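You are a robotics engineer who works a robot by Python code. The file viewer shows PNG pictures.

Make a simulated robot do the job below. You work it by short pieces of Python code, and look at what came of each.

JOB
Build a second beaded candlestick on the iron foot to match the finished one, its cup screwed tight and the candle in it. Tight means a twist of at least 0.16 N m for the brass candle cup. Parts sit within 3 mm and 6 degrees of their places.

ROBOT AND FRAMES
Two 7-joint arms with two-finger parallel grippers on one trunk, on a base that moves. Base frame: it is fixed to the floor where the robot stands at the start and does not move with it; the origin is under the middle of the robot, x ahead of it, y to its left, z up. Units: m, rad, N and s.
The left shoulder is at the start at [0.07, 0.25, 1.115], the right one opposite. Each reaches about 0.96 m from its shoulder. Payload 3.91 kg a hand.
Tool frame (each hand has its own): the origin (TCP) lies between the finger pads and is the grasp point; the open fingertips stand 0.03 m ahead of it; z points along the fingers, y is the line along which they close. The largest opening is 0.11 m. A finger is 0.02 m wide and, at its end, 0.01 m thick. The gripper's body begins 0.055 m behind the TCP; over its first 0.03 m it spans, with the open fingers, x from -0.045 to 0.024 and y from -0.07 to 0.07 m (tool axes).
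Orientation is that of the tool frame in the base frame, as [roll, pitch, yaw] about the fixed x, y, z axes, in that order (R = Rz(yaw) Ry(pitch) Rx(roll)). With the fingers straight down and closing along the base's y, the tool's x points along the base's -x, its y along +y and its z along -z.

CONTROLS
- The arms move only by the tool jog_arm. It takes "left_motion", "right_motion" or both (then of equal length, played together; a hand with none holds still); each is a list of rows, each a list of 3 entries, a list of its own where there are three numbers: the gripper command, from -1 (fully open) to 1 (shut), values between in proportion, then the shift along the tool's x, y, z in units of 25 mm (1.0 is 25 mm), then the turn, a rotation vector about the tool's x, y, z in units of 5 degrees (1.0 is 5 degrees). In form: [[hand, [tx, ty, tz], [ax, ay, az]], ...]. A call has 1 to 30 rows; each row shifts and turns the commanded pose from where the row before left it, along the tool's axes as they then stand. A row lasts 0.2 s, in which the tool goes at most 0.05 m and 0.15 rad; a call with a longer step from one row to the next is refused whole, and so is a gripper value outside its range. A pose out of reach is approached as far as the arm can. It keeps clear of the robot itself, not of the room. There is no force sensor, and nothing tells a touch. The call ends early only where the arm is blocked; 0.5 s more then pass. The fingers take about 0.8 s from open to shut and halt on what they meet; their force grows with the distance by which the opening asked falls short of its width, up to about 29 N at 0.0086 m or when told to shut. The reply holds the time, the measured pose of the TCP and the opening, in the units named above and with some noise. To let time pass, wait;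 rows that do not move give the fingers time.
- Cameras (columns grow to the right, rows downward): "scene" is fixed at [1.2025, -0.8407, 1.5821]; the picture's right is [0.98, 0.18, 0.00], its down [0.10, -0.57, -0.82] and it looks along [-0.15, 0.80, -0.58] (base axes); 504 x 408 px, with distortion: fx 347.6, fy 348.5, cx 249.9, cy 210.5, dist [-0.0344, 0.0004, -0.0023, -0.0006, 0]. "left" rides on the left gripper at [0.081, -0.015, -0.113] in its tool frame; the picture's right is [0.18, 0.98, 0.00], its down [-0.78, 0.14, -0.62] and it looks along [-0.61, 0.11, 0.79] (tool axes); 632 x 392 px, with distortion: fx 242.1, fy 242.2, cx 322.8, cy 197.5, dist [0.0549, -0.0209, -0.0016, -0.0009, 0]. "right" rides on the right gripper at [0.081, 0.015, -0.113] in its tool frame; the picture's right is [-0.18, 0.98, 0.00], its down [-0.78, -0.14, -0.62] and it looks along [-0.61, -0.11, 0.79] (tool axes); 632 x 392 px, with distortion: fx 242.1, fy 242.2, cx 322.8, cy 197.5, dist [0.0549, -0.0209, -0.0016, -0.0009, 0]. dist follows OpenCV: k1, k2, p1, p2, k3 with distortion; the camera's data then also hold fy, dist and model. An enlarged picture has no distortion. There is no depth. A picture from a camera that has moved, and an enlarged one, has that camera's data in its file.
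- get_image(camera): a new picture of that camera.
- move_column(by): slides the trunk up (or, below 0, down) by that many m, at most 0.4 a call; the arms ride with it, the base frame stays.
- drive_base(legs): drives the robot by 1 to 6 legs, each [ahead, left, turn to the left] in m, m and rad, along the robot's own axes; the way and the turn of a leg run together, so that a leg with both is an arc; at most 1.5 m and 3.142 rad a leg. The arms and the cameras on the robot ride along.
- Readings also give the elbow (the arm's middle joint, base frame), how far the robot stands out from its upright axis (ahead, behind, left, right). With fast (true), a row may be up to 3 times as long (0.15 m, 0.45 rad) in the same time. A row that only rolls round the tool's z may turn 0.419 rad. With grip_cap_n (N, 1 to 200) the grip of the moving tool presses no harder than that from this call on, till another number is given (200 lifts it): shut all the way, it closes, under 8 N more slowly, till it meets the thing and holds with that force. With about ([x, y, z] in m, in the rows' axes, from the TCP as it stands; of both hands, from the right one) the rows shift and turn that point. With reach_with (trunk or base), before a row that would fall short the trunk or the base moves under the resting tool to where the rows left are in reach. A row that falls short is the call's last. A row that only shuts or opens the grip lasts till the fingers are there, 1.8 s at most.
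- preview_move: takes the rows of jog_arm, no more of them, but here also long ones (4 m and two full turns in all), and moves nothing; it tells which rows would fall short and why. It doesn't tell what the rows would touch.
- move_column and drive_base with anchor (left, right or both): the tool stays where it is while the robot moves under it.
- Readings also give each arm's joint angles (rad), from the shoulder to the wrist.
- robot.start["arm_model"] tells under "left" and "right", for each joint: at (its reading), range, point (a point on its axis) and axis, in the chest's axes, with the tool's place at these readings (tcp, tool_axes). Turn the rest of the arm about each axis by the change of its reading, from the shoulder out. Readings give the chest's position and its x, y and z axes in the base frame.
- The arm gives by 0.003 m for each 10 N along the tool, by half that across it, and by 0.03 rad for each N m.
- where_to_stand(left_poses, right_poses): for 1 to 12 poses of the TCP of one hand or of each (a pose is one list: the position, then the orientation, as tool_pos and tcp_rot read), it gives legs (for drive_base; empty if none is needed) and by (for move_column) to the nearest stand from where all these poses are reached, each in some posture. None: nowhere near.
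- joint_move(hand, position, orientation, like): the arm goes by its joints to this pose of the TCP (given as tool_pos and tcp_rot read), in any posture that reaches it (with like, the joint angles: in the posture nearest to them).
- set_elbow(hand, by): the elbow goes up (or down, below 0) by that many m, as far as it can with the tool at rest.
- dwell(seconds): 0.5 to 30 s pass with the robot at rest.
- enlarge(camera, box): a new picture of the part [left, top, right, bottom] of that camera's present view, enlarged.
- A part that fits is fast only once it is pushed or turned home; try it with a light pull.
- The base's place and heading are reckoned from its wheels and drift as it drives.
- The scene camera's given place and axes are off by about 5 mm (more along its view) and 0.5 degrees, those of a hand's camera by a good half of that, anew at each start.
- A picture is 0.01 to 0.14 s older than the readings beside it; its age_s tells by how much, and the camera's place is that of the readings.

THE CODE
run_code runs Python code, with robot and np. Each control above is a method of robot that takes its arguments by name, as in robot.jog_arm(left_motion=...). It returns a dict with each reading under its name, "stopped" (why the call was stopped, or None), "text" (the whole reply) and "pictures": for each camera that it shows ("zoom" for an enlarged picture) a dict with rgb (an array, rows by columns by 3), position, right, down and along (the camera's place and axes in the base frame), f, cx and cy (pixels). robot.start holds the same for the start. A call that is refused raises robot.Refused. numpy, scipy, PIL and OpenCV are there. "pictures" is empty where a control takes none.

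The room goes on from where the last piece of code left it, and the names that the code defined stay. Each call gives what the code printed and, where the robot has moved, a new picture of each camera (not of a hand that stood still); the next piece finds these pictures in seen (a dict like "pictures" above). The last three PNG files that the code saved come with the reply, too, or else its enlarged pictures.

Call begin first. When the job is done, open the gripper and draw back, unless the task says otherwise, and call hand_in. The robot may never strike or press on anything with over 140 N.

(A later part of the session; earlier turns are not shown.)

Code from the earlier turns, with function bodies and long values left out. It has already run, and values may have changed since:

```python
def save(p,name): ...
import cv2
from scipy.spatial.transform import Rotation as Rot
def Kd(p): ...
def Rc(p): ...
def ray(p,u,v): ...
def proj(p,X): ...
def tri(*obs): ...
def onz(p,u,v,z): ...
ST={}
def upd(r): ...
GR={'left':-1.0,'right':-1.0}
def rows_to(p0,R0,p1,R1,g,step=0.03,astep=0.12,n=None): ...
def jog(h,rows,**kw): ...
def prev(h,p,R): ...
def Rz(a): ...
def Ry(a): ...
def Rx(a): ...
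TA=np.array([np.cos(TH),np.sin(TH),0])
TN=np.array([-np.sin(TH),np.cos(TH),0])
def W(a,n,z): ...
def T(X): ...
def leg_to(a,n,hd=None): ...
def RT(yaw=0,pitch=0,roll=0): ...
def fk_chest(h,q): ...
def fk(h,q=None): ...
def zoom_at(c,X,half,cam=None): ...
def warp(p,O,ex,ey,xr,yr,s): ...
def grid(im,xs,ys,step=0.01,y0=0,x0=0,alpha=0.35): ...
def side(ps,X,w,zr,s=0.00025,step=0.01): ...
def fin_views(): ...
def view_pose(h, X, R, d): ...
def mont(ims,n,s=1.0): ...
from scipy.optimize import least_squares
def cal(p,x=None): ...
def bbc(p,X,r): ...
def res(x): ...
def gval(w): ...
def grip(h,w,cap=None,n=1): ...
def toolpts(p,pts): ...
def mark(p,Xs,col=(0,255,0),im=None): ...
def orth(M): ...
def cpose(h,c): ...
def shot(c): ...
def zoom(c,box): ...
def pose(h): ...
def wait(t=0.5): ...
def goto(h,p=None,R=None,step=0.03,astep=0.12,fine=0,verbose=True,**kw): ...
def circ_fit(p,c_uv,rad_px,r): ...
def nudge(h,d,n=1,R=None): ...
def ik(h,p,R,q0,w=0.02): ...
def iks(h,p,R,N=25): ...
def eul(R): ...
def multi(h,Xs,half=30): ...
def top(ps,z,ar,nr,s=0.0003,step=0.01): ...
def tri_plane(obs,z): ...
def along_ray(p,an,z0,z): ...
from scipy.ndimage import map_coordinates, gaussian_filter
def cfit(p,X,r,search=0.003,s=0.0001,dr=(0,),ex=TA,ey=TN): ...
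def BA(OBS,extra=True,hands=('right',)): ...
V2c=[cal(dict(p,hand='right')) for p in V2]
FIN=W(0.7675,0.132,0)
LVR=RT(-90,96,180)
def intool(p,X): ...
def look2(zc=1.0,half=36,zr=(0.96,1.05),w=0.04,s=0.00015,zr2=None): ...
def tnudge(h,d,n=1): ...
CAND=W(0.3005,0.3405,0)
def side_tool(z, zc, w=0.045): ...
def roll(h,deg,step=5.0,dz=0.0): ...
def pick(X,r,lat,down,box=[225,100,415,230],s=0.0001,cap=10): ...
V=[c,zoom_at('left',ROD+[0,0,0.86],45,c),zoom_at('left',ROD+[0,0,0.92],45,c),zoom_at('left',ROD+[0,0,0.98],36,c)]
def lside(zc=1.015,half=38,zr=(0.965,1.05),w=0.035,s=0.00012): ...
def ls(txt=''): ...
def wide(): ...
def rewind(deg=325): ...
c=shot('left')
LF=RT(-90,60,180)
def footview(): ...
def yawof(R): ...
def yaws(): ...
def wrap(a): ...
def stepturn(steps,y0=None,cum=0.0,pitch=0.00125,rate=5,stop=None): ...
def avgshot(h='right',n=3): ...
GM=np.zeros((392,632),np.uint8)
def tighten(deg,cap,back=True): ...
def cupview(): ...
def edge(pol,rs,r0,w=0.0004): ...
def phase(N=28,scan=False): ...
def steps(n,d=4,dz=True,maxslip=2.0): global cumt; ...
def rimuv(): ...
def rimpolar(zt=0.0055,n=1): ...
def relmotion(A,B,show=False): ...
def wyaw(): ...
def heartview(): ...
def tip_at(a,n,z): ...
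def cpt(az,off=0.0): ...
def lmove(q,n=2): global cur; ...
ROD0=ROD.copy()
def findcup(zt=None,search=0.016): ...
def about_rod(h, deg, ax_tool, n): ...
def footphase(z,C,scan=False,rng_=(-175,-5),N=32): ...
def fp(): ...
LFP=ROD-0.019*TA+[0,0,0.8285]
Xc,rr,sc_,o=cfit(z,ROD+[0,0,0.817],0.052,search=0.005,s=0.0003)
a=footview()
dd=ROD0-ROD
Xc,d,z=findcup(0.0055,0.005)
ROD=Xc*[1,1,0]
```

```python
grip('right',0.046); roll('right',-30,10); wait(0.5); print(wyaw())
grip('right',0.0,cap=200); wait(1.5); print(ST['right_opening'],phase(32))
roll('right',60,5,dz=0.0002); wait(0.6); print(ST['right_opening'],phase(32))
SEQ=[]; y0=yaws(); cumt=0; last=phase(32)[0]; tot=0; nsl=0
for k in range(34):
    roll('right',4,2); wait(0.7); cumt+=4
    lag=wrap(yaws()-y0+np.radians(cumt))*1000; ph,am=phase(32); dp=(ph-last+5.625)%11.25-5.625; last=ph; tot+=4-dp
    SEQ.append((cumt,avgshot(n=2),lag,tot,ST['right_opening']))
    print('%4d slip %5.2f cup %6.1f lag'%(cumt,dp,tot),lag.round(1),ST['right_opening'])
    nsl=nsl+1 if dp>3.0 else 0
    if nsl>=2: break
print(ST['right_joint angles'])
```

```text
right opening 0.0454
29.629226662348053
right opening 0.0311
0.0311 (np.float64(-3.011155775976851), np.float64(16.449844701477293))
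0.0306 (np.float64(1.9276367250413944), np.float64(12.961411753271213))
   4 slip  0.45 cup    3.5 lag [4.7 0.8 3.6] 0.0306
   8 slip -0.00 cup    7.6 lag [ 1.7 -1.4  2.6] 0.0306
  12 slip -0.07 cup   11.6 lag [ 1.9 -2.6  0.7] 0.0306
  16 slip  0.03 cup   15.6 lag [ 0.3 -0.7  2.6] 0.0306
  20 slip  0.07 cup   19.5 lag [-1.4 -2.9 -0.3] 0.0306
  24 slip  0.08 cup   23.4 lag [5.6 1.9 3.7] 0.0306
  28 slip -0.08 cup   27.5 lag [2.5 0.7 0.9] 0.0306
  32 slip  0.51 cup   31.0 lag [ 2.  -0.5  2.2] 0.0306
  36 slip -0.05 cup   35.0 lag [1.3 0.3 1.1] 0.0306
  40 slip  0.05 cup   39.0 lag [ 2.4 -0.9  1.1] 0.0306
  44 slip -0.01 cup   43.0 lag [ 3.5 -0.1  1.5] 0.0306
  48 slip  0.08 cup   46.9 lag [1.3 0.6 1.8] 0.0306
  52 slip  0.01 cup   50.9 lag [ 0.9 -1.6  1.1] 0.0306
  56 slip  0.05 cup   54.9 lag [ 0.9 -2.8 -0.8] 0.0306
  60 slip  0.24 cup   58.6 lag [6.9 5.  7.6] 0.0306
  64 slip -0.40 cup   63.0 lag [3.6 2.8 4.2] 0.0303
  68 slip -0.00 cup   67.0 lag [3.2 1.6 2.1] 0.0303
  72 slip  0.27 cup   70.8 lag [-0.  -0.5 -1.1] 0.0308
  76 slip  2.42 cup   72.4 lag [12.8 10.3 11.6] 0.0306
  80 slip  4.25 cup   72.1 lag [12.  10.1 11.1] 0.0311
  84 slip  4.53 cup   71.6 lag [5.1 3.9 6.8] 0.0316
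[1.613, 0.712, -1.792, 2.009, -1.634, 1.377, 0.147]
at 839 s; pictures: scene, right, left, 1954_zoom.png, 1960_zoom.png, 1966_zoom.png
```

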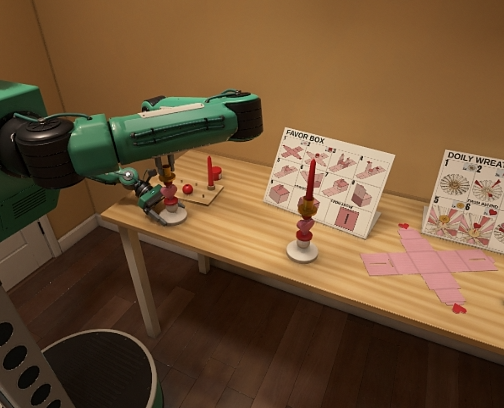

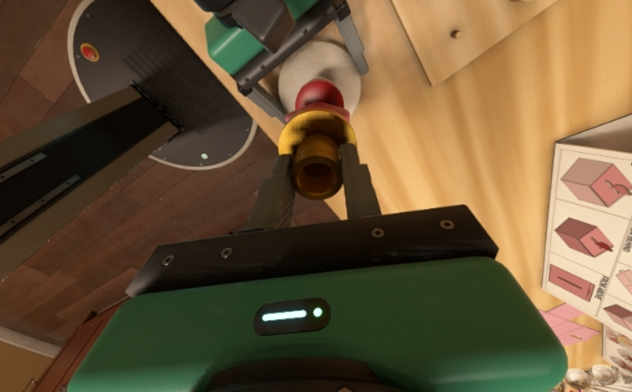

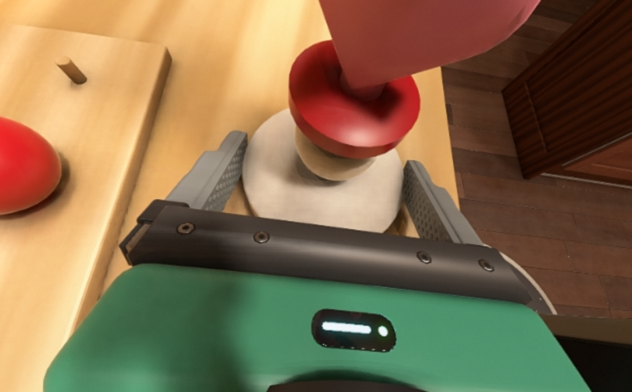

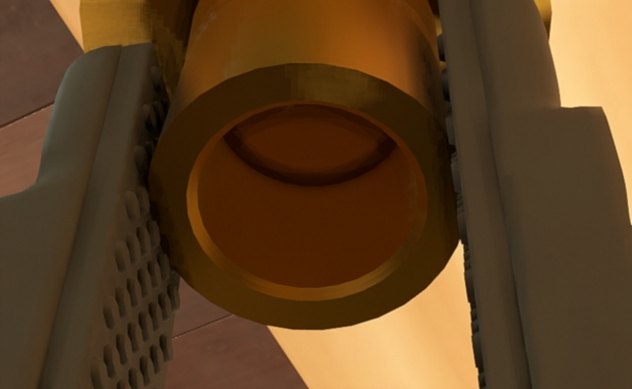

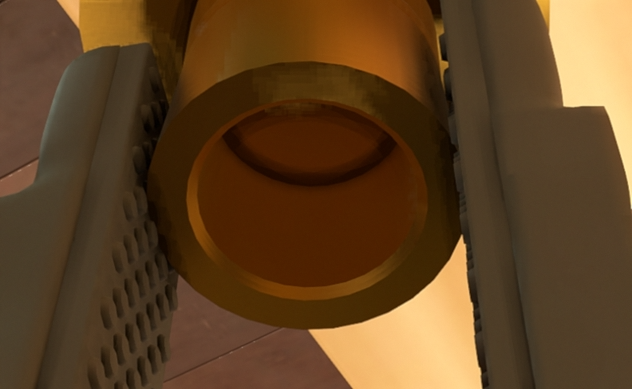

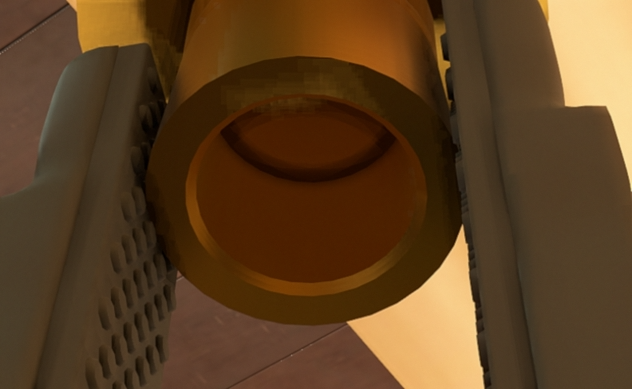

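```python
def relmotion(A,B,show=False):
    vv,uu=np.mgrid[0:392,0:632]; K,d=Kd(A)
    xy=cv2.undistortPoints(np.stack([uu,vv],-1).reshape(-1,1,2).astype(np.float32),K,d)[:,0]
    Wd=np.c_[xy,np.ones(len(xy))]@Rc(A).T; D=np.c_[Wd@TA,Wd@TN,Wd[:,2]]; O=T(A['position'])
    def hit(lo,hi):
        t0=(np.array(lo)-O)/D; t1=(np.array(hi)-O)/D
        tn=np.minimum(t0,t1).max(1); tf=np.maximum(t0,t1).min(1); return (tf>tn)&(tf>0)
    def plane(z): t=(z-O[2])/np.minimum(D[:,2],-1e-3); return t,O+D*t[:,None]
    tt,Pt=plane(0.802); ty,Py=plane(0.812); tf,Pf=plane(0.0)
    tab=(Pt[:,0]>0.02)&(Pt[:,0]<0.66)&(Pt[:,1]>0.025)&(Pt[:,1]<0.55)
    tray=(Py[:,0]>0.06)&(Py[:,0]<0.345)&(Py[:,1]>0.2)&(Py[:,1]<0.37)
    flo=(Pt[:,1]<-0.03)&(Pf[:,1]>-0.9)&(Pf[:,0]<1.6)&(Pf[:,0]>-0.6)&(D[:,2]<-0.1)
    m=tab|flo
    for lo,hi in [((0.205,0.045,0.8),(0.33,0.175,0.84)),((0.23,0.07,0.8),(0.305,0.15,1.02)),((-0.4,0.03,0.8),(0.27,0.19,0.9)),((-0.4,-0.2,0.9),(0.22,0.19,1.01)),((0.28,0.32,0.8),(0.32,0.36,0.97)),((0.2,0.38,0.8),(0.31,0.48,0.85)),((0.45,0.25,0.8),(1.1,0.7,1.12)),((0.7,0.06,0.8),(0.84,0.2,1.15)),((-0.22,-0.74,0),(0.46,-0.07,0.3)),((-0.1,-0.7,0),(0.34,-0.3,1.4))]: m&=~hit(lo,hi)
    t=np.where(flo,tf,np.where(tray,ty,tt)); X=A['position']+Wd*t[:,None]
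    m=m.reshape(392,632)&(GM>0); m[:6]=0;m[:,:6]=0;m[:,-6:]=0
    def pre(g): g=np.log(g+10); return gaussian_filter(g,1.0)-gaussian_filter(g,6)
    ga,gb=pre(A['g']),pre(B['g']); Xs=X[m.ravel()][::2]; ia=ga[m][::2]; c=A['tp']
    def f(x):
        Y=(Xs-c)@Rot.from_rotvec(x[3:6]).as_matrix()+c-x[:3]
        Z=(Y-A['position'])@np.linalg.inv(Rc(A)).T; px=Z[:,0]/Z[:,2]; py=Z[:,1]/Z[:,2]; r2=px*px+py*py; k=1+d[0]*r2+d[1]*r2*r2
        u=K[0,0]*(px*k+2*d[2]*px*py+d[3]*(r2+2*px*px))+K[0,2]; v=K[1,1]*(py*k+d[2]*(r2+2*py*py)+2*d[3]*px*py)+K[1,2]
        return map_coordinates(gb,[v,u],order=3,mode='nearest')-ia
    s=least_squares(f,np.zeros(6)+1e-5,x_scale=1e-3,loss='soft_l1',f_scale=0.01)
    print('moved mm',(s.x[:3]*1000).round(2),'turned mrad',(s.x[3:]*1000).round(2),'px',m.sum(),'rms',np.sqrt(np.mean(s.fun**2)).round(4))
    if show: save((A['rgb']*(0.4+0.6*m[...,None])).astype(np.uint8),'m.png')
    return s.x
grip('right',0.046); wait(0.6); w=wyaw(); print(w,'cup angle mod 11.25',(phase(32)[0]+w)%11.25)
roll('right',-(36+11.5),10); wait(0.8); print(wyaw()); Xc,d,z=findcup(0.0055,0.005)
p0=phase(32)[0]
grip('right',0.0,cap=200); wait(1.5); print(ST['right_opening'],phase(32)[0]-p0)
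roll('right',4,1); wait(1.0); A=avgshot(); print(ST['right_opening'],'slip',(phase(32)[0]-p0+5.625)%11.25-5.625)
grip('right',0.046); wait(1.0); B=avgshot(); x=relmotion(A,B,True); print('twist N m',-x[5]/0.03,'slip',(phase(32)[0]-p0+5.625)%11.25-5.625)
```

```text
right opening 0.0454
-114.2537649374721 cup angle mod 11.25 2.3117291212939364
-66.86460366342797
cup [0.2672 0.1107 1.0184] in tool [-0.8895  3.0998  5.4798] 0.0164
right opening 0.0306
0.0306 -0.45703331872357333
0.0307 slip 2.4911769436239197
right opening 0.046
moved mm [ 0.63 -1.22 -0.79] turned mrad [ -1.02   1.52 -16.9 ] px 32395 rms 0.0071
twist N m 0.563255350284705 slip 3.7445396359542364
at 849 s; pictures: scene, right, m.png
```

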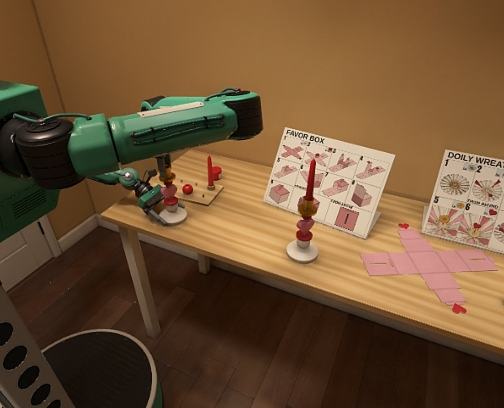

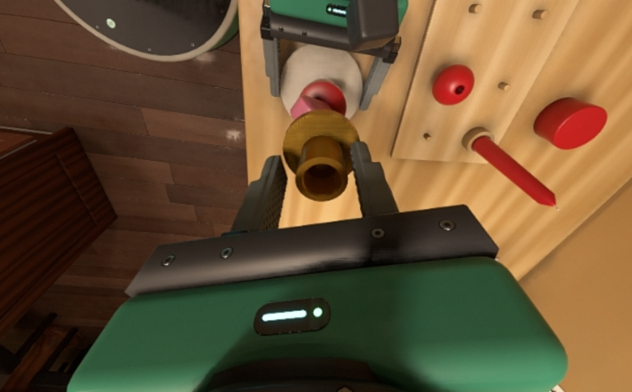

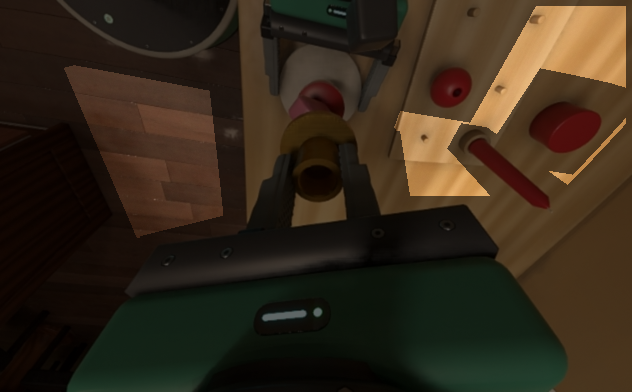

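```python
grip('right',0.07); roll('right',wyaw()+23,15); wait(0.8)
Xc,d,z=findcup(0.0055,0.006); ROD=Xc*[1,1,0]; tnudge('right',[d[0],d[1],0]); wait(0.6); PH_T=(phase(32)[0]+wyaw())%11.25; print(PH_T,fp())
save(heartview(),'a.png'); save(zoom('scene',[135,150,215,230]),'b.png')
```

```text
right opening 0.0699
cup [0.2665 0.1108 1.019 ] in tool [-2.4178  1.4677  5.4981] 0.0164
2.315194880896872 (np.float64(-2.37), 30)
camera azimuth -35.342318710996345
at 853 s; pictures: scene, right, a.png, b.png
```

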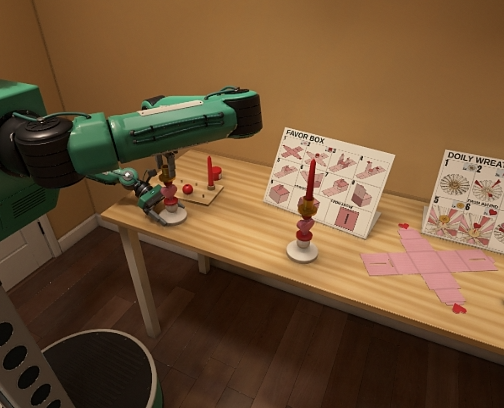

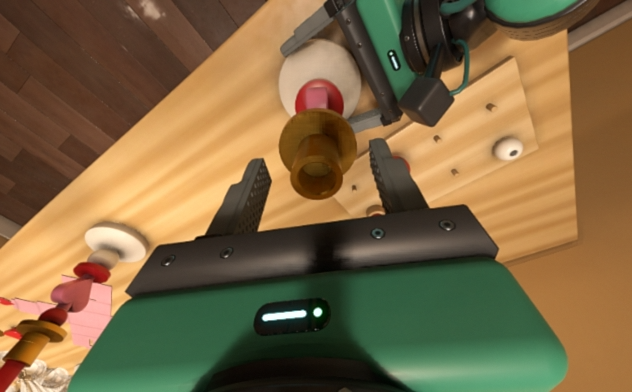

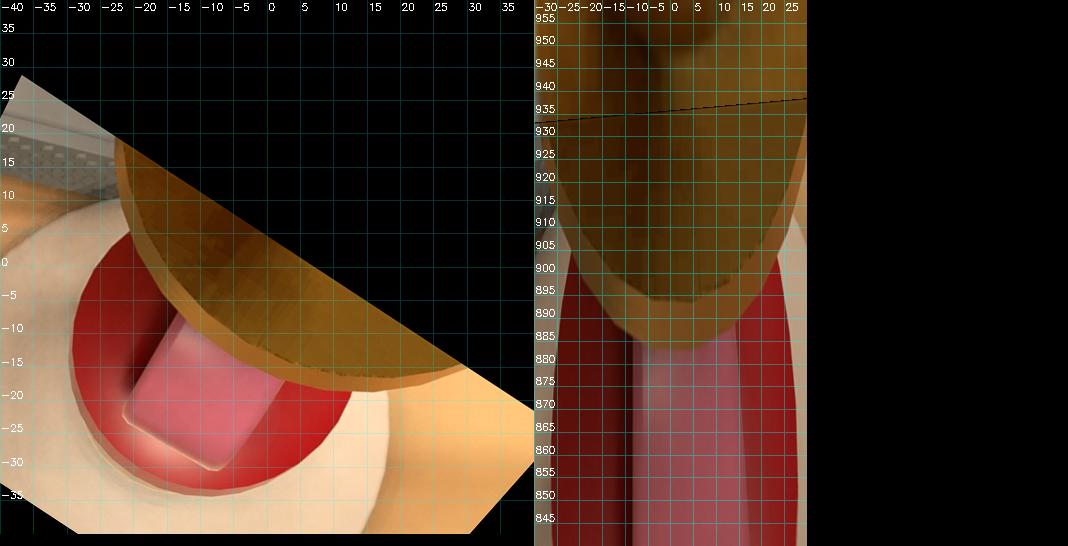

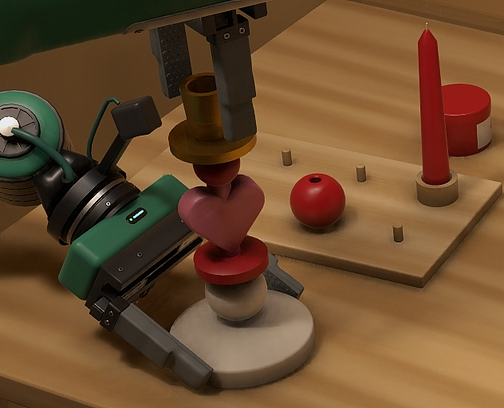

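```python
about_rod('left',-4.8,[-0.001,-0.0007,0.0205],6); wait(0.6)
grip('left',0.11); wait(0.8); print(ST['left_opening'])
tnudge('left',[0,0,-0.02],4); tnudge('left',[0,0,-0.08],6); wait(0.5)
Xc,d,z=findcup(0.0055,0.005); ROD=Xc*[1,1,0]; print((phase(32)[0]+wyaw())%11.25,fp())
save(heartview(),'a.png')
nudge('right',[0,0,0.07],5)
goto('left',W(0.10,0.105,0.96),LVR); wait(0.8)
c=shot('left'); V=[c,zoom_at('left',ROD+[0,0,0.86],45,c),zoom_at('left',ROD+[0,0,0.92],45,c),zoom_at('left',ROD+[0,0,0.995],40,c)]
save(np.hstack([side(V,ROD,0.06,(0.79,1.04)),side(V2c,FIN,0.06,(0.79,1.04))]),'b.png')
```

```text
left opening 0.1101
0.1101
cup [0.2678 0.11   1.0177] in tool [ 0.0555 -0.8927  5.5037] 0.0164
Traceback (most recent call last):
  File "code119", line 5, in <module>
    Xc,d,z=findcup(0.0055,0.005); ROD=Xc*[1,1,0]; print((phase(32)[0]+wyaw())%11.25,fp())
                                                                                    ~~^^
  File "code113", line 3, in fp
    z=zoom('right',[250,35,392,123]); return footphase(z,ROD,False,(-72,0),40)[:2]
                                             ~~~~~~~~~^^^^^^^^^^^^^^^^^^^^^^^^
  File "code111", line 11, in footphase
    c=np.mean(e[m]*np.exp(1j*N*th[m])); return round(np.degrees(np.angle(c))/N,2),round(abs(c)*1e6),pol.astype(np.uint8)
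                                                                                  ~~~~~^^^^^^^^^^^^
ValueError: cannot convert float NaN to integer
at 860 s; pictures: scene, left, 2017_zoom.png, 2018_zoom.png, 2020_zoom.png
```

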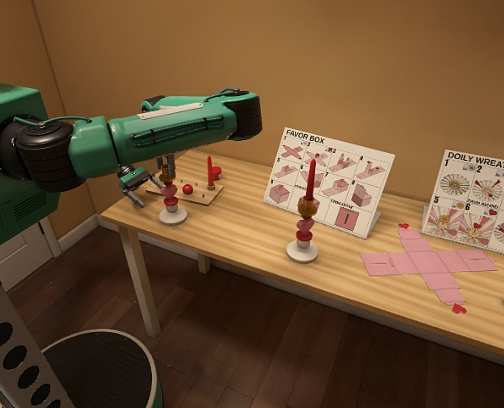

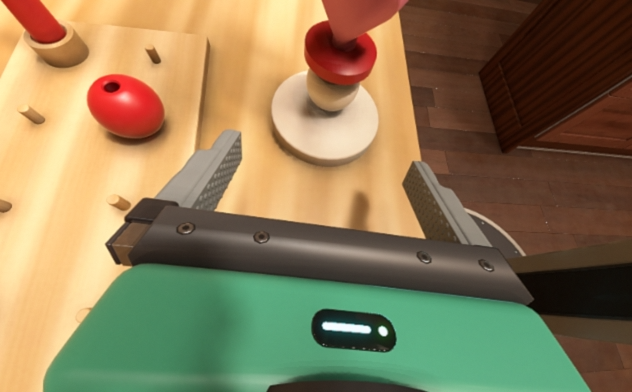

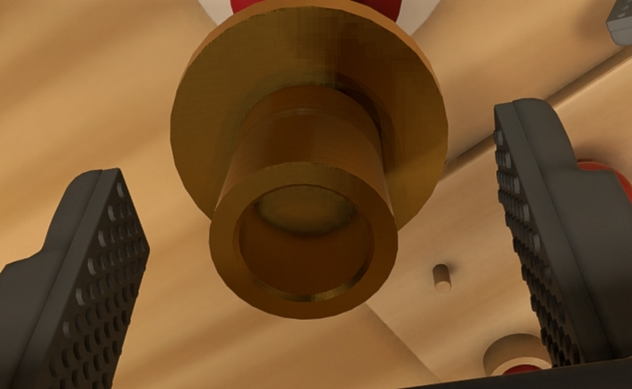

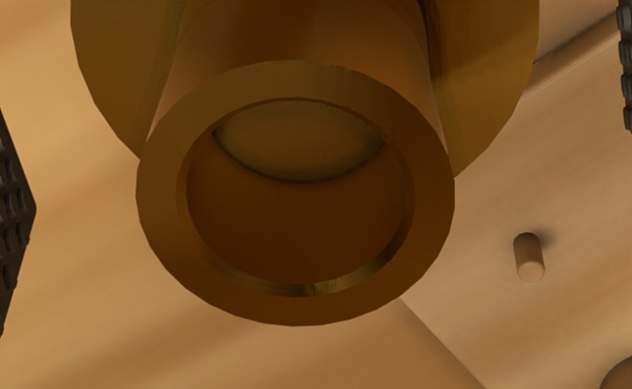

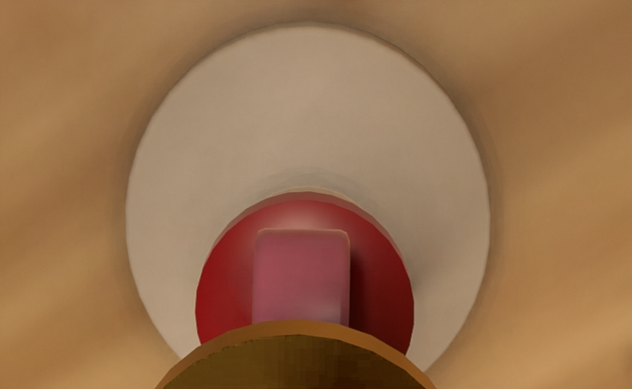

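```python
save(heartview(),'a.png')
nudge('right',[0,0,0.07],5)
goto('left',W(0.10,0.105,0.96),LVR); wait(0.8)
c=shot('left'); V=[c,zoom_at('left',ROD+[0,0,0.86],45,c),zoom_at('left',ROD+[0,0,0.92],45,c),zoom_at('left',ROD+[0,0,0.995],40,c)]
save(np.hstack([side(V,ROD,0.06,(0.79,1.04)),side(V2c,FIN,0.06,(0.79,1.04))]),'b.png')
```

```text
camera azimuth -36.56868954442726
left at T [0.0997 0.1053 0.9593] err mm [-0.28  0.28 -0.72] deg [-0.06  0.2  -0.11] open 0.1101
at 863 s; pictures: scene, right, left, a.png, b.png
```

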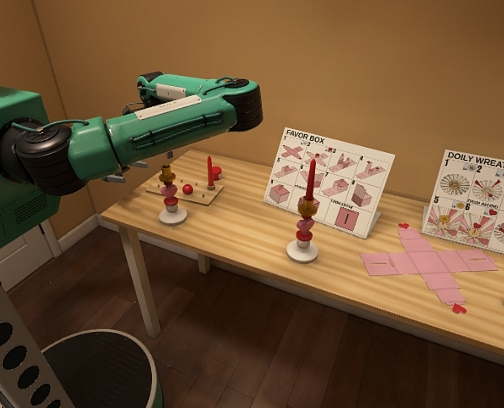

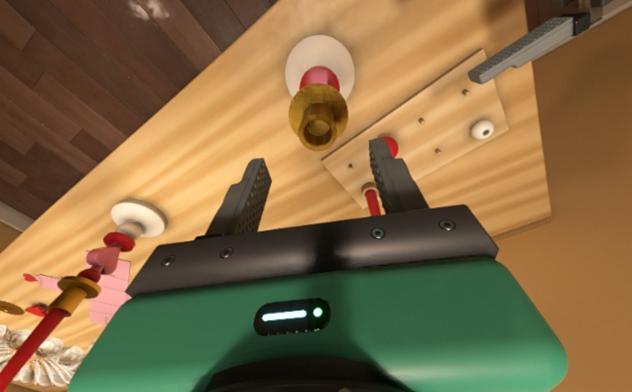

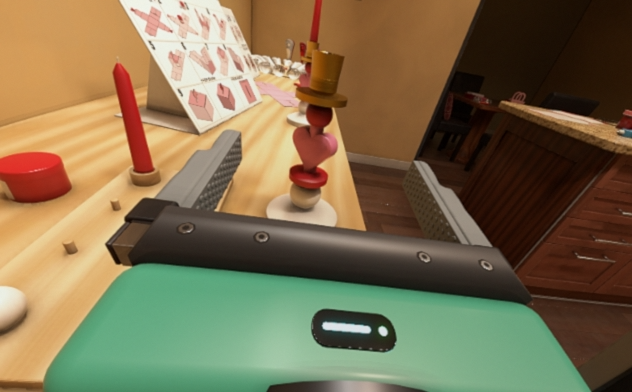

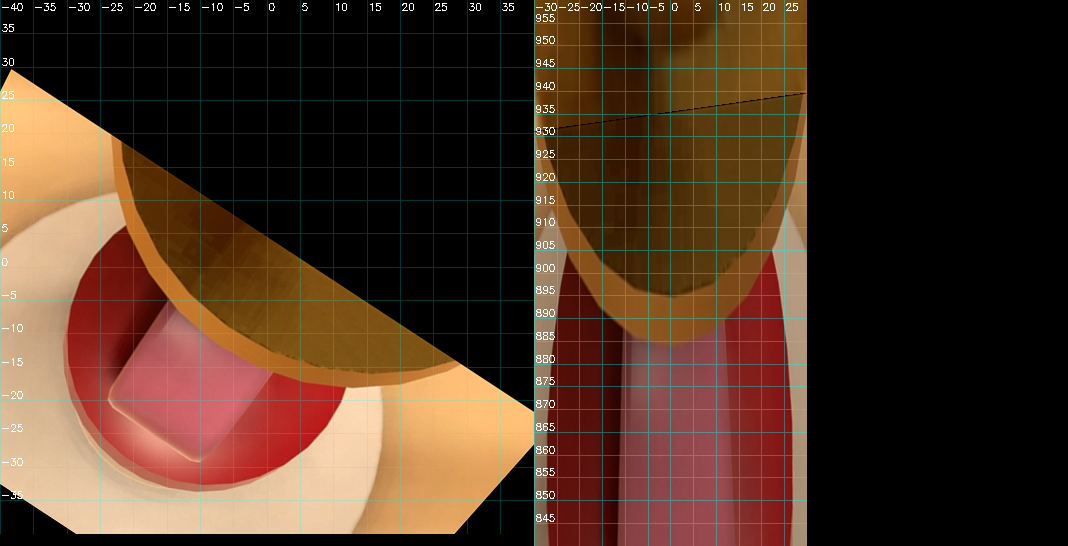

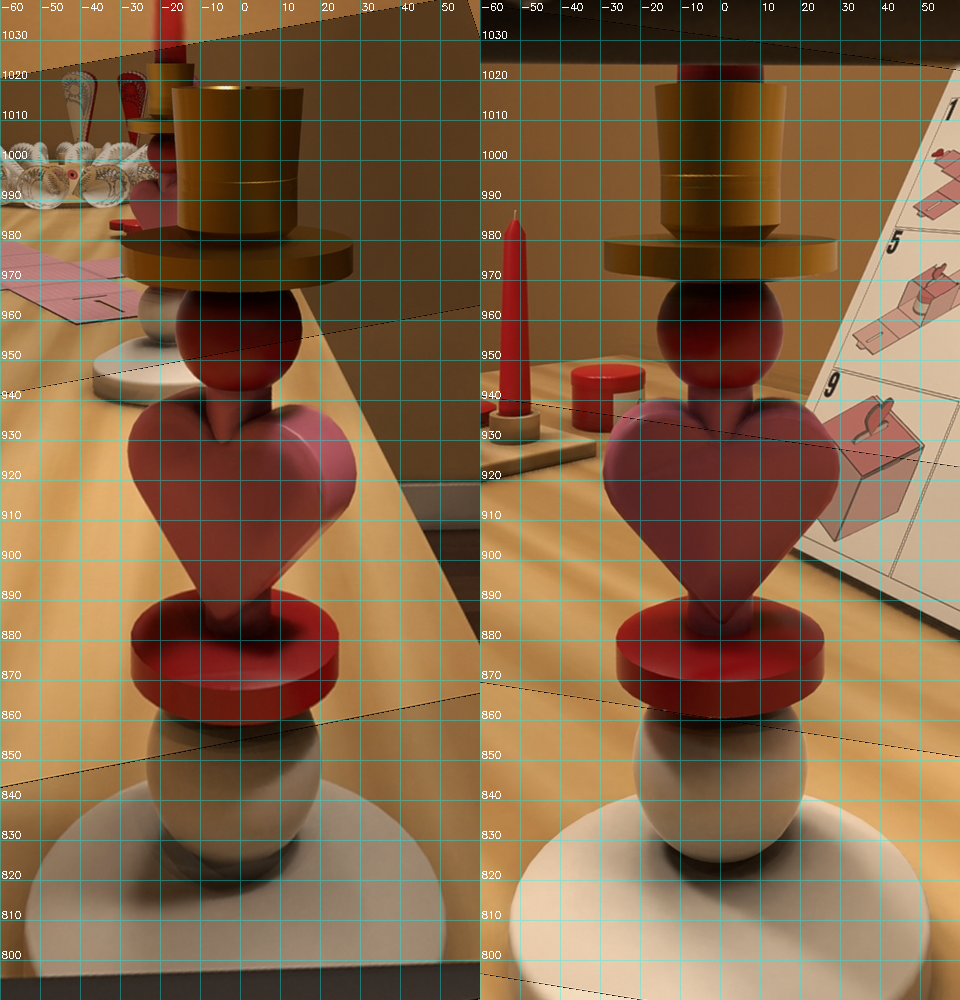

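```python
goto('right',ROD+[0,0,1.10],RT(0,0))
goto('right',CAND+[0,0,1.08],RT(0,0))
grip('right',0.045)
goto('right',CAND+[0,0,0.99],RT(0,0),step=0.02); wait(0.8)
def candview():
    z=zoom('right',[240,80,400,220]); c=shot('left'); zl=zoom_at('left',CAND+[0,0,0.92],70,c)
    save(mont([side([z],CAND,0.04,(0.80,1.0),0.00025,0.005),side([c,zl],CAND,0.04,(0.80,1.0),0.00025,0.005),z['rgb']],3),'a.png'); print(T(z['tp']),T(z['position']),T(c['position']))
    return z
z=candview()
```

```text
right at T [0.2684 0.1094 1.1006] err mm [ 0.66 -0.52  0.61] deg [-0.04  0.41  0.1 ] open 0.0699
right at T [0.3006 0.34   1.0801] err mm [ 0.13 -0.54  0.13] deg [-0.02  0.06 -0.08] open 0.0699
right opening 0.0447
right at T [0.3024 0.3414 0.9904] err mm [1.9  0.87 0.35] deg [-0.06 -0.37 -0.09] open 0.0447
[0.3023 0.3412 0.9903] [0.283  0.2589 1.1104] [-0.0208  0.1229  1.0272]
at 870 s; pictures: scene, right, a.png
```

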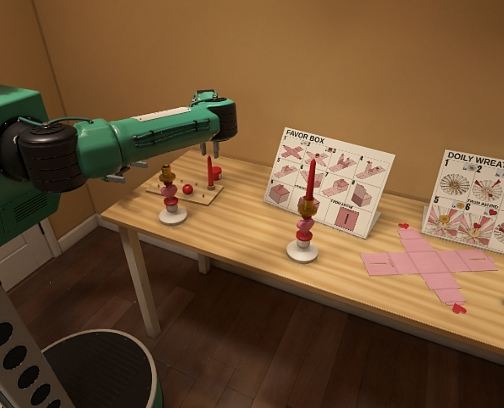

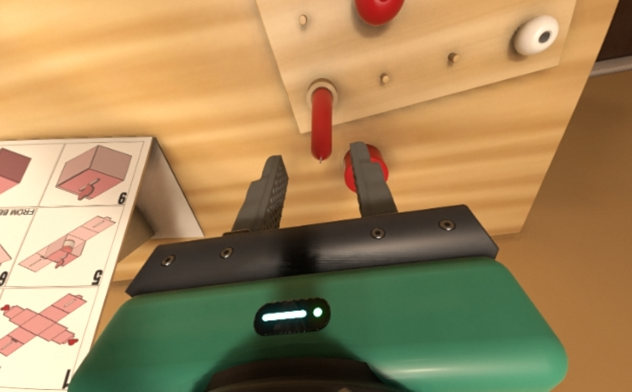

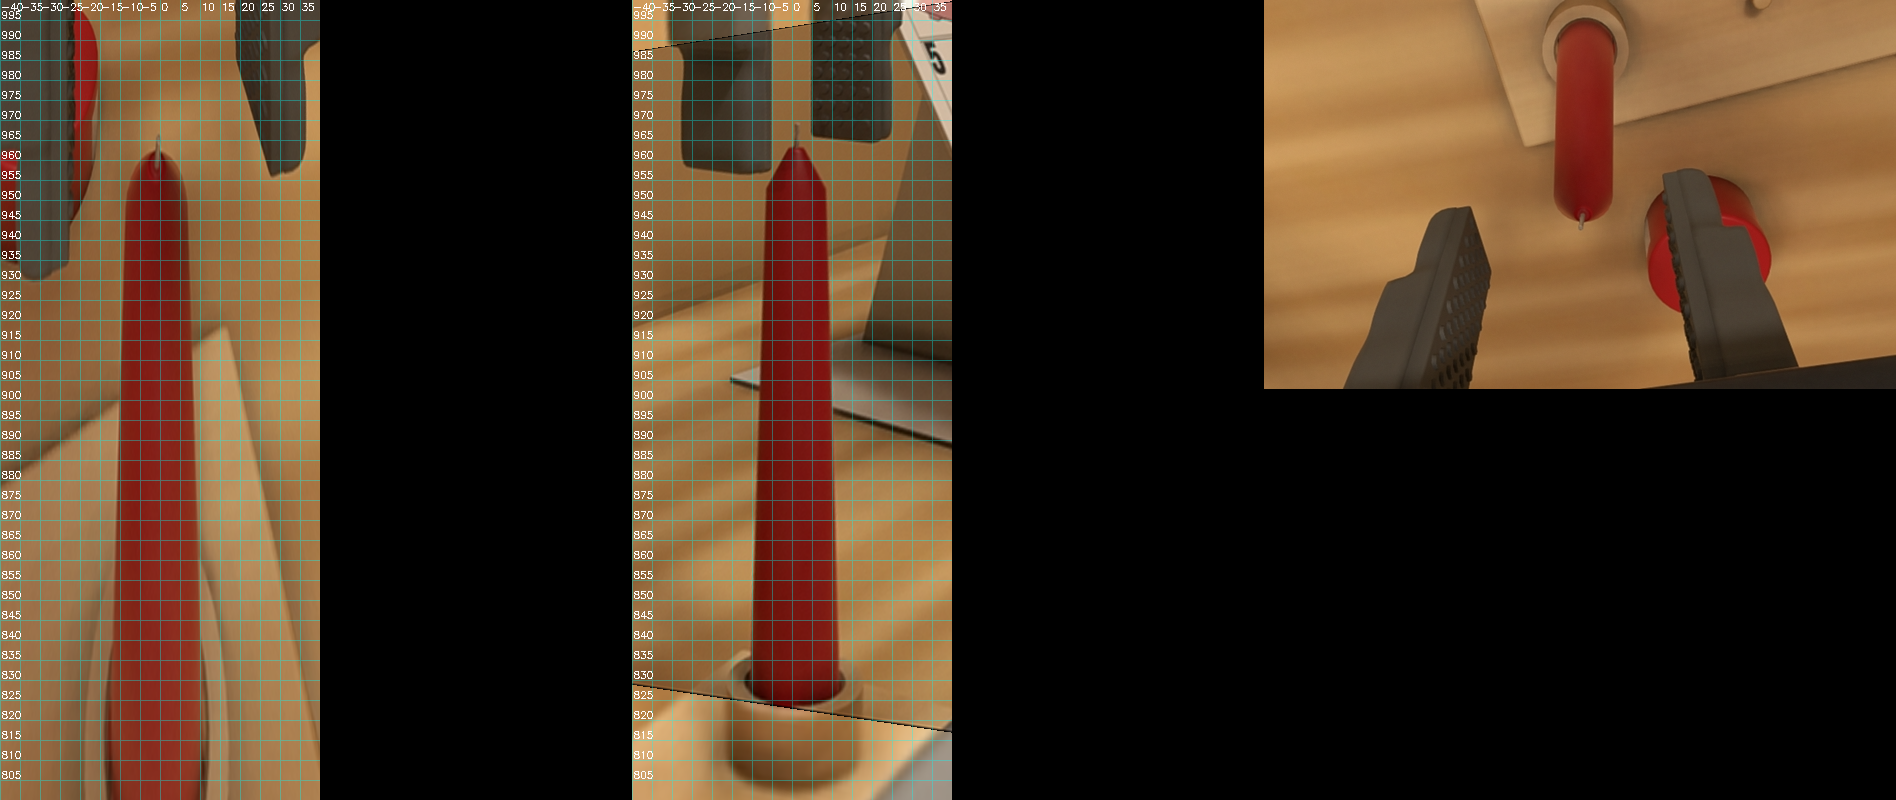

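```python
nudge('right',-0.0027*TA-0.0023*TN,1); nudge('right',[0,0,-0.06],8); wait(0.6)
z0=zoom('right',[240,80,400,220])
grip('right',0.0,cap=12); wait(1.5); print(ST['right_opening'])
z1=zoom('right',[240,80,400,220])
nudge('right',[0,0,0.035],8); wait(0.6)
z=candview(); save(mont([z0['rgb'],z1['rgb'],z['rgb']],3),'b.png'); print(ST['right_opening'])
```

```text
right opening 0.0169
0.0169
[0.2983 0.3395 0.9651] [0.2795 0.2574 1.0854] [-0.0208  0.1229  1.0272]
0.0169
at 880 s; pictures: scene, right, a.png, b.png
```

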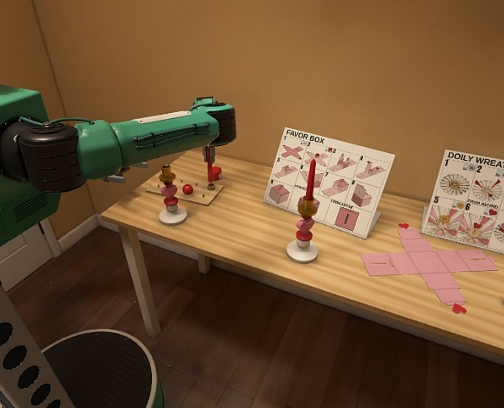

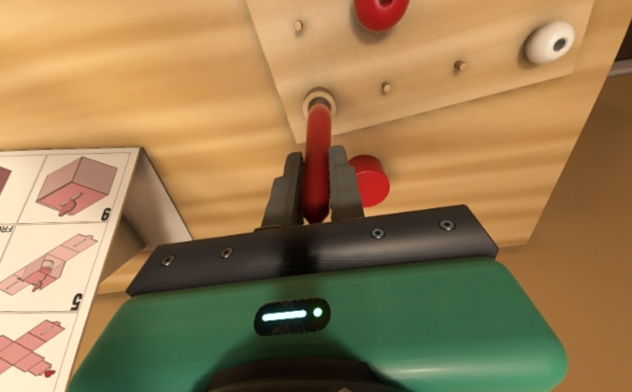

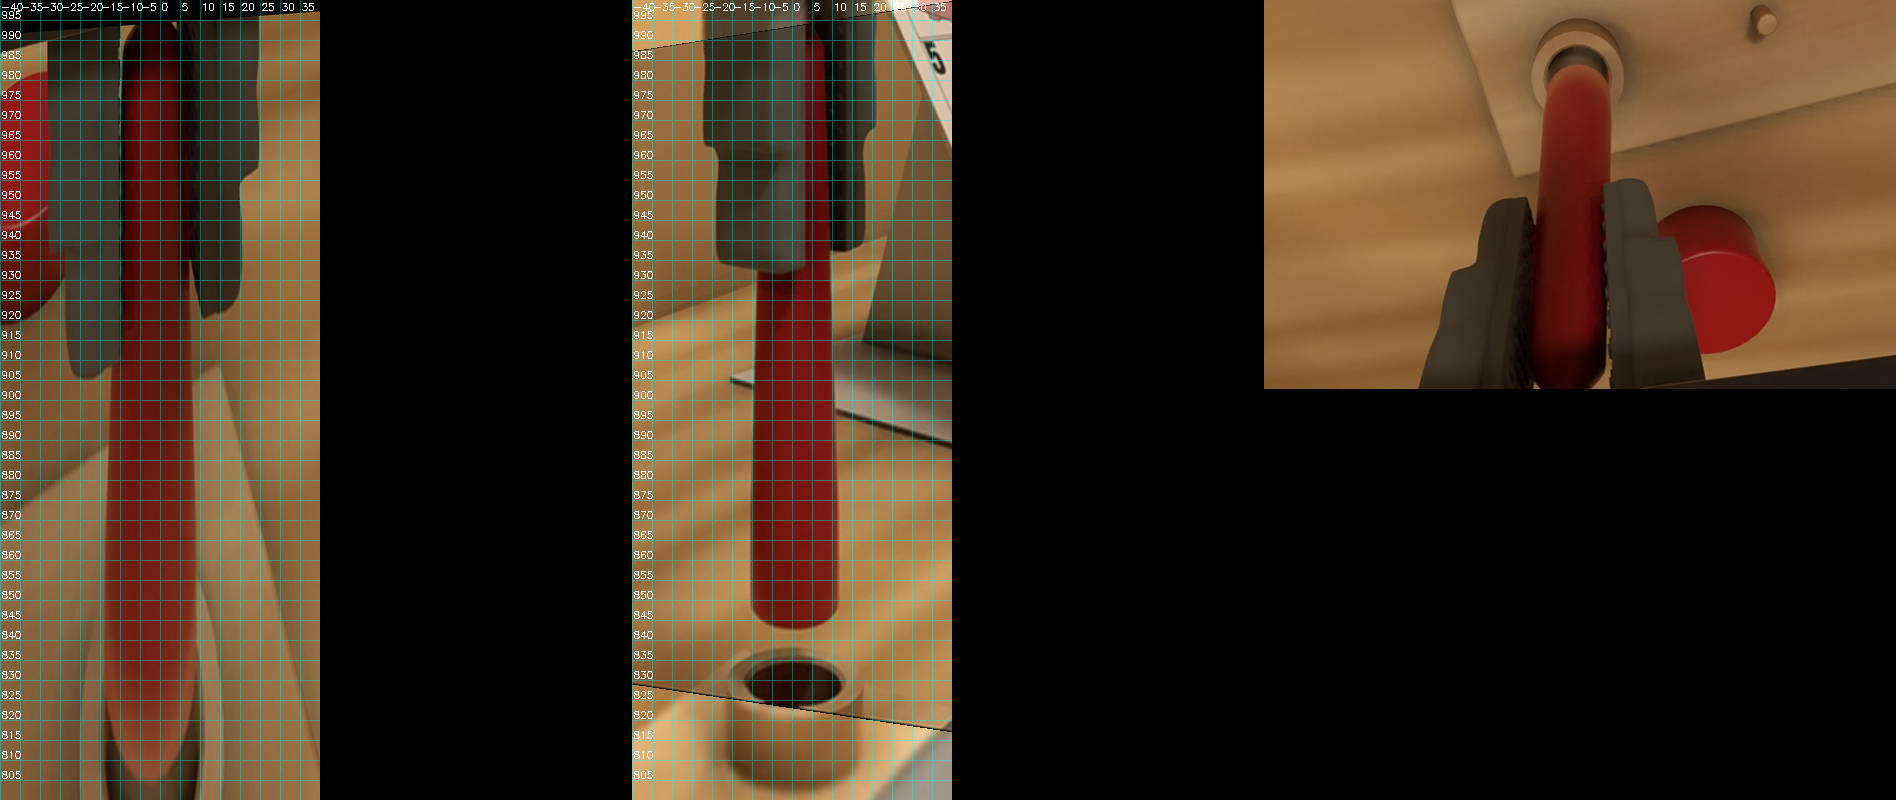

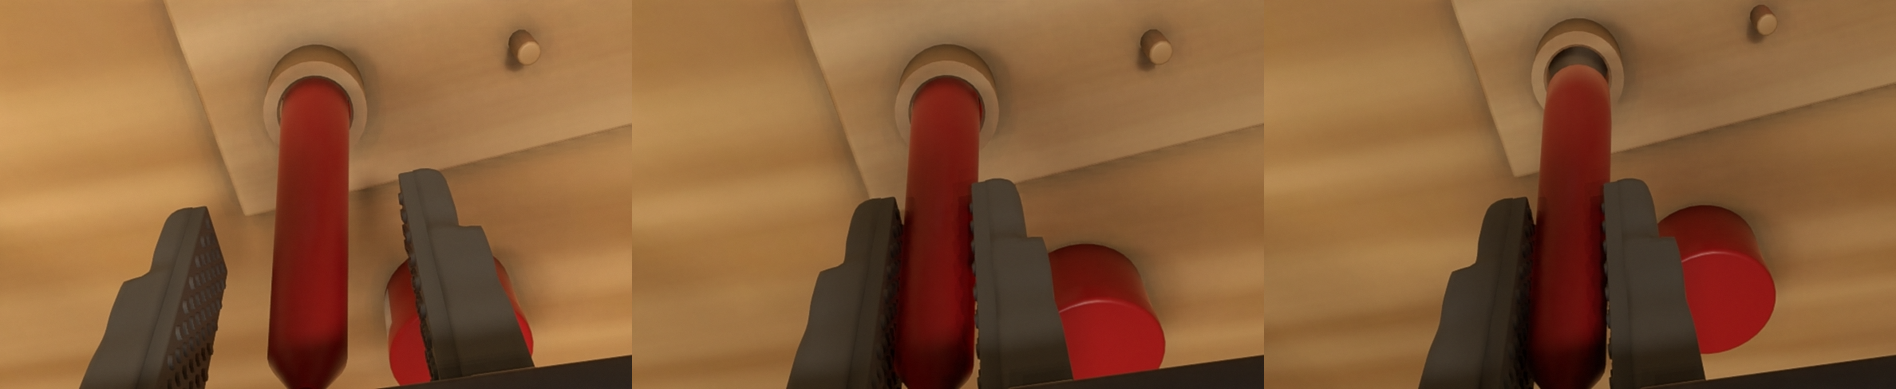

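```python
nudge('right',[0,0,0.21],10)
goto('right',ROD+[0,0,1.175],RT(0,0),step=0.02)
goto('right',ROD+[0,0,1.145],RT(0,0),step=0.012)
goto('left',W(0.12,0.105,0.975),RT(-90,104,180)); wait(1)
def look3():
    c=shot('left'); zl=zoom_at('left',ROD+[0,0,1.03],45,c)
    a=side([c,zl],ROD,0.03,(0.985,1.10),0.00015,0.005)
    z=zoom('right',[260,75,380,165]); b=side([shot('right'),z],ROD,0.03,(0.95,1.10),0.00015,0.005)
    save(mont([a,b,z['rgb']],3),'a.png'); print(T(z['tp']))
look3()
```

```text
right at T [0.2686 0.1096 1.1745] err mm [ 0.8  -0.36 -0.55] deg [-0.11 -0.15 -0.11] open 0.0169
right at T [0.2669 0.1104 1.1462] err mm [-0.83  0.48  1.19] deg [0.34 0.43 0.45] open 0.0169
left at T [0.12   0.1048 0.9749] err mm [-0.03 -0.21 -0.06] deg [-0.05 -0.09 -0.15] open 0.1101
[0.2672 0.1104 1.1466]
at 888 s; pictures: scene, right, left, a.png
```

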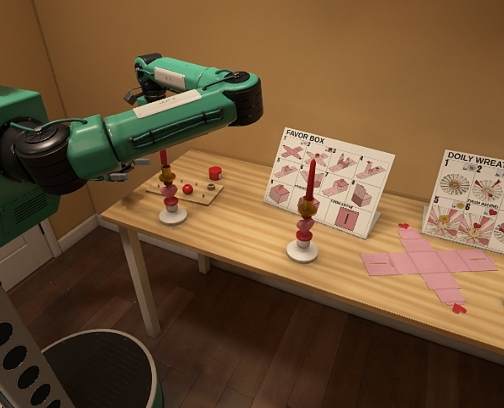

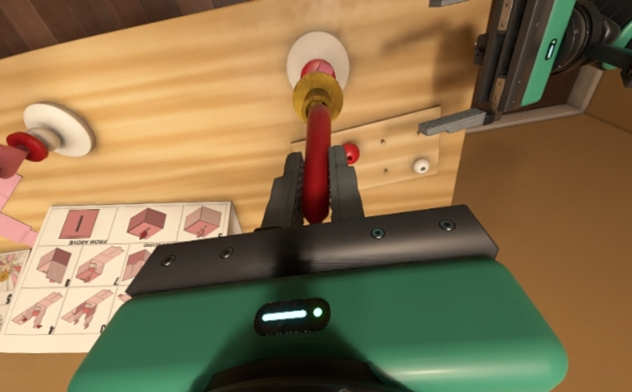

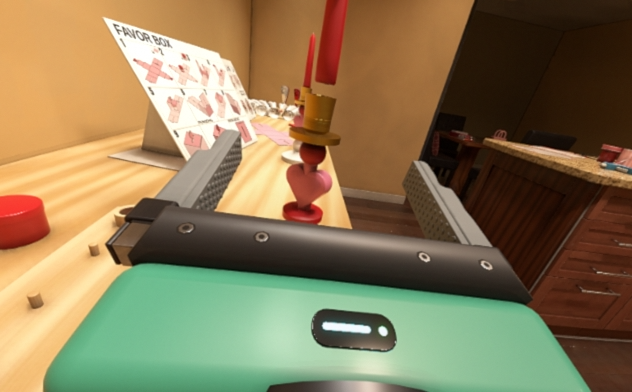

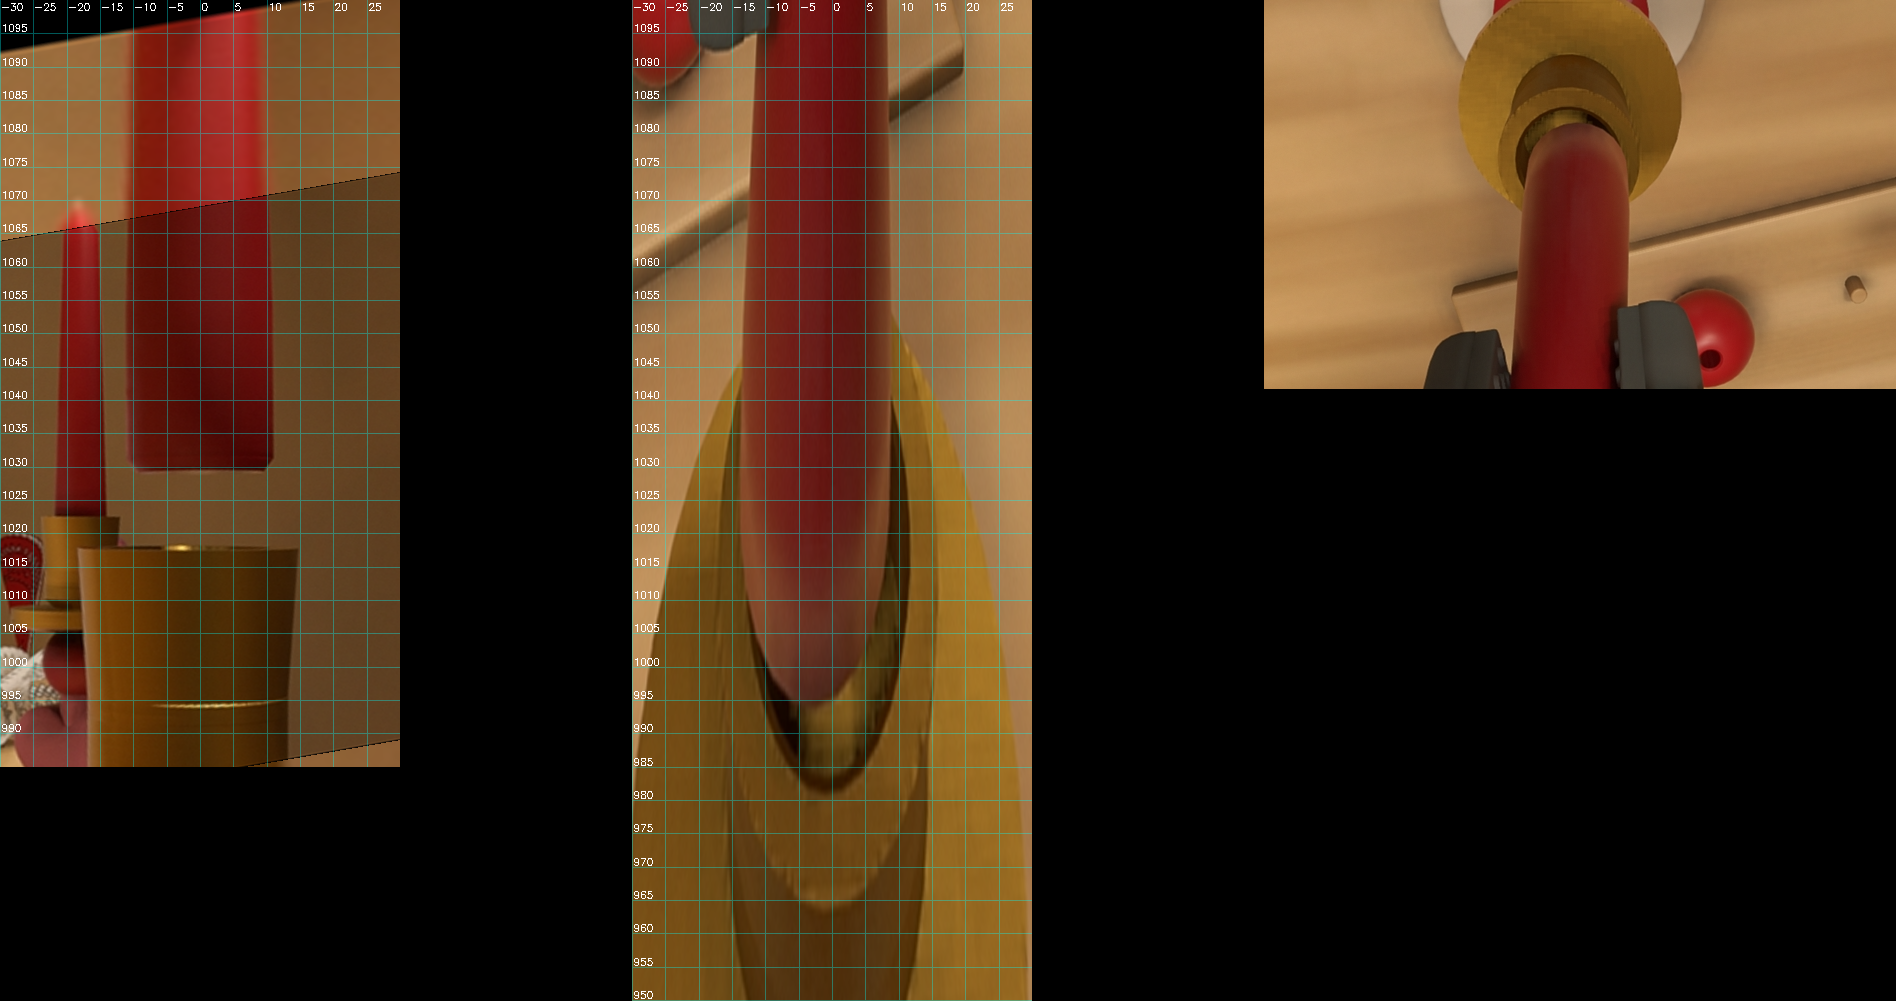

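```python
R=pose('right')[1]; d=0.0018*TN+0.0004*TA+[0,0,-0.009]
jog('right',[[GR['right'],(R.T@d/2/0.025).tolist(),(R.T@TN*(-0.8)/2/5).tolist()]]*2); wait(1.0)
look3()
```

```text
[0.268  0.1129 1.1373]
at 889 s; pictures: scene, right, a.png
```

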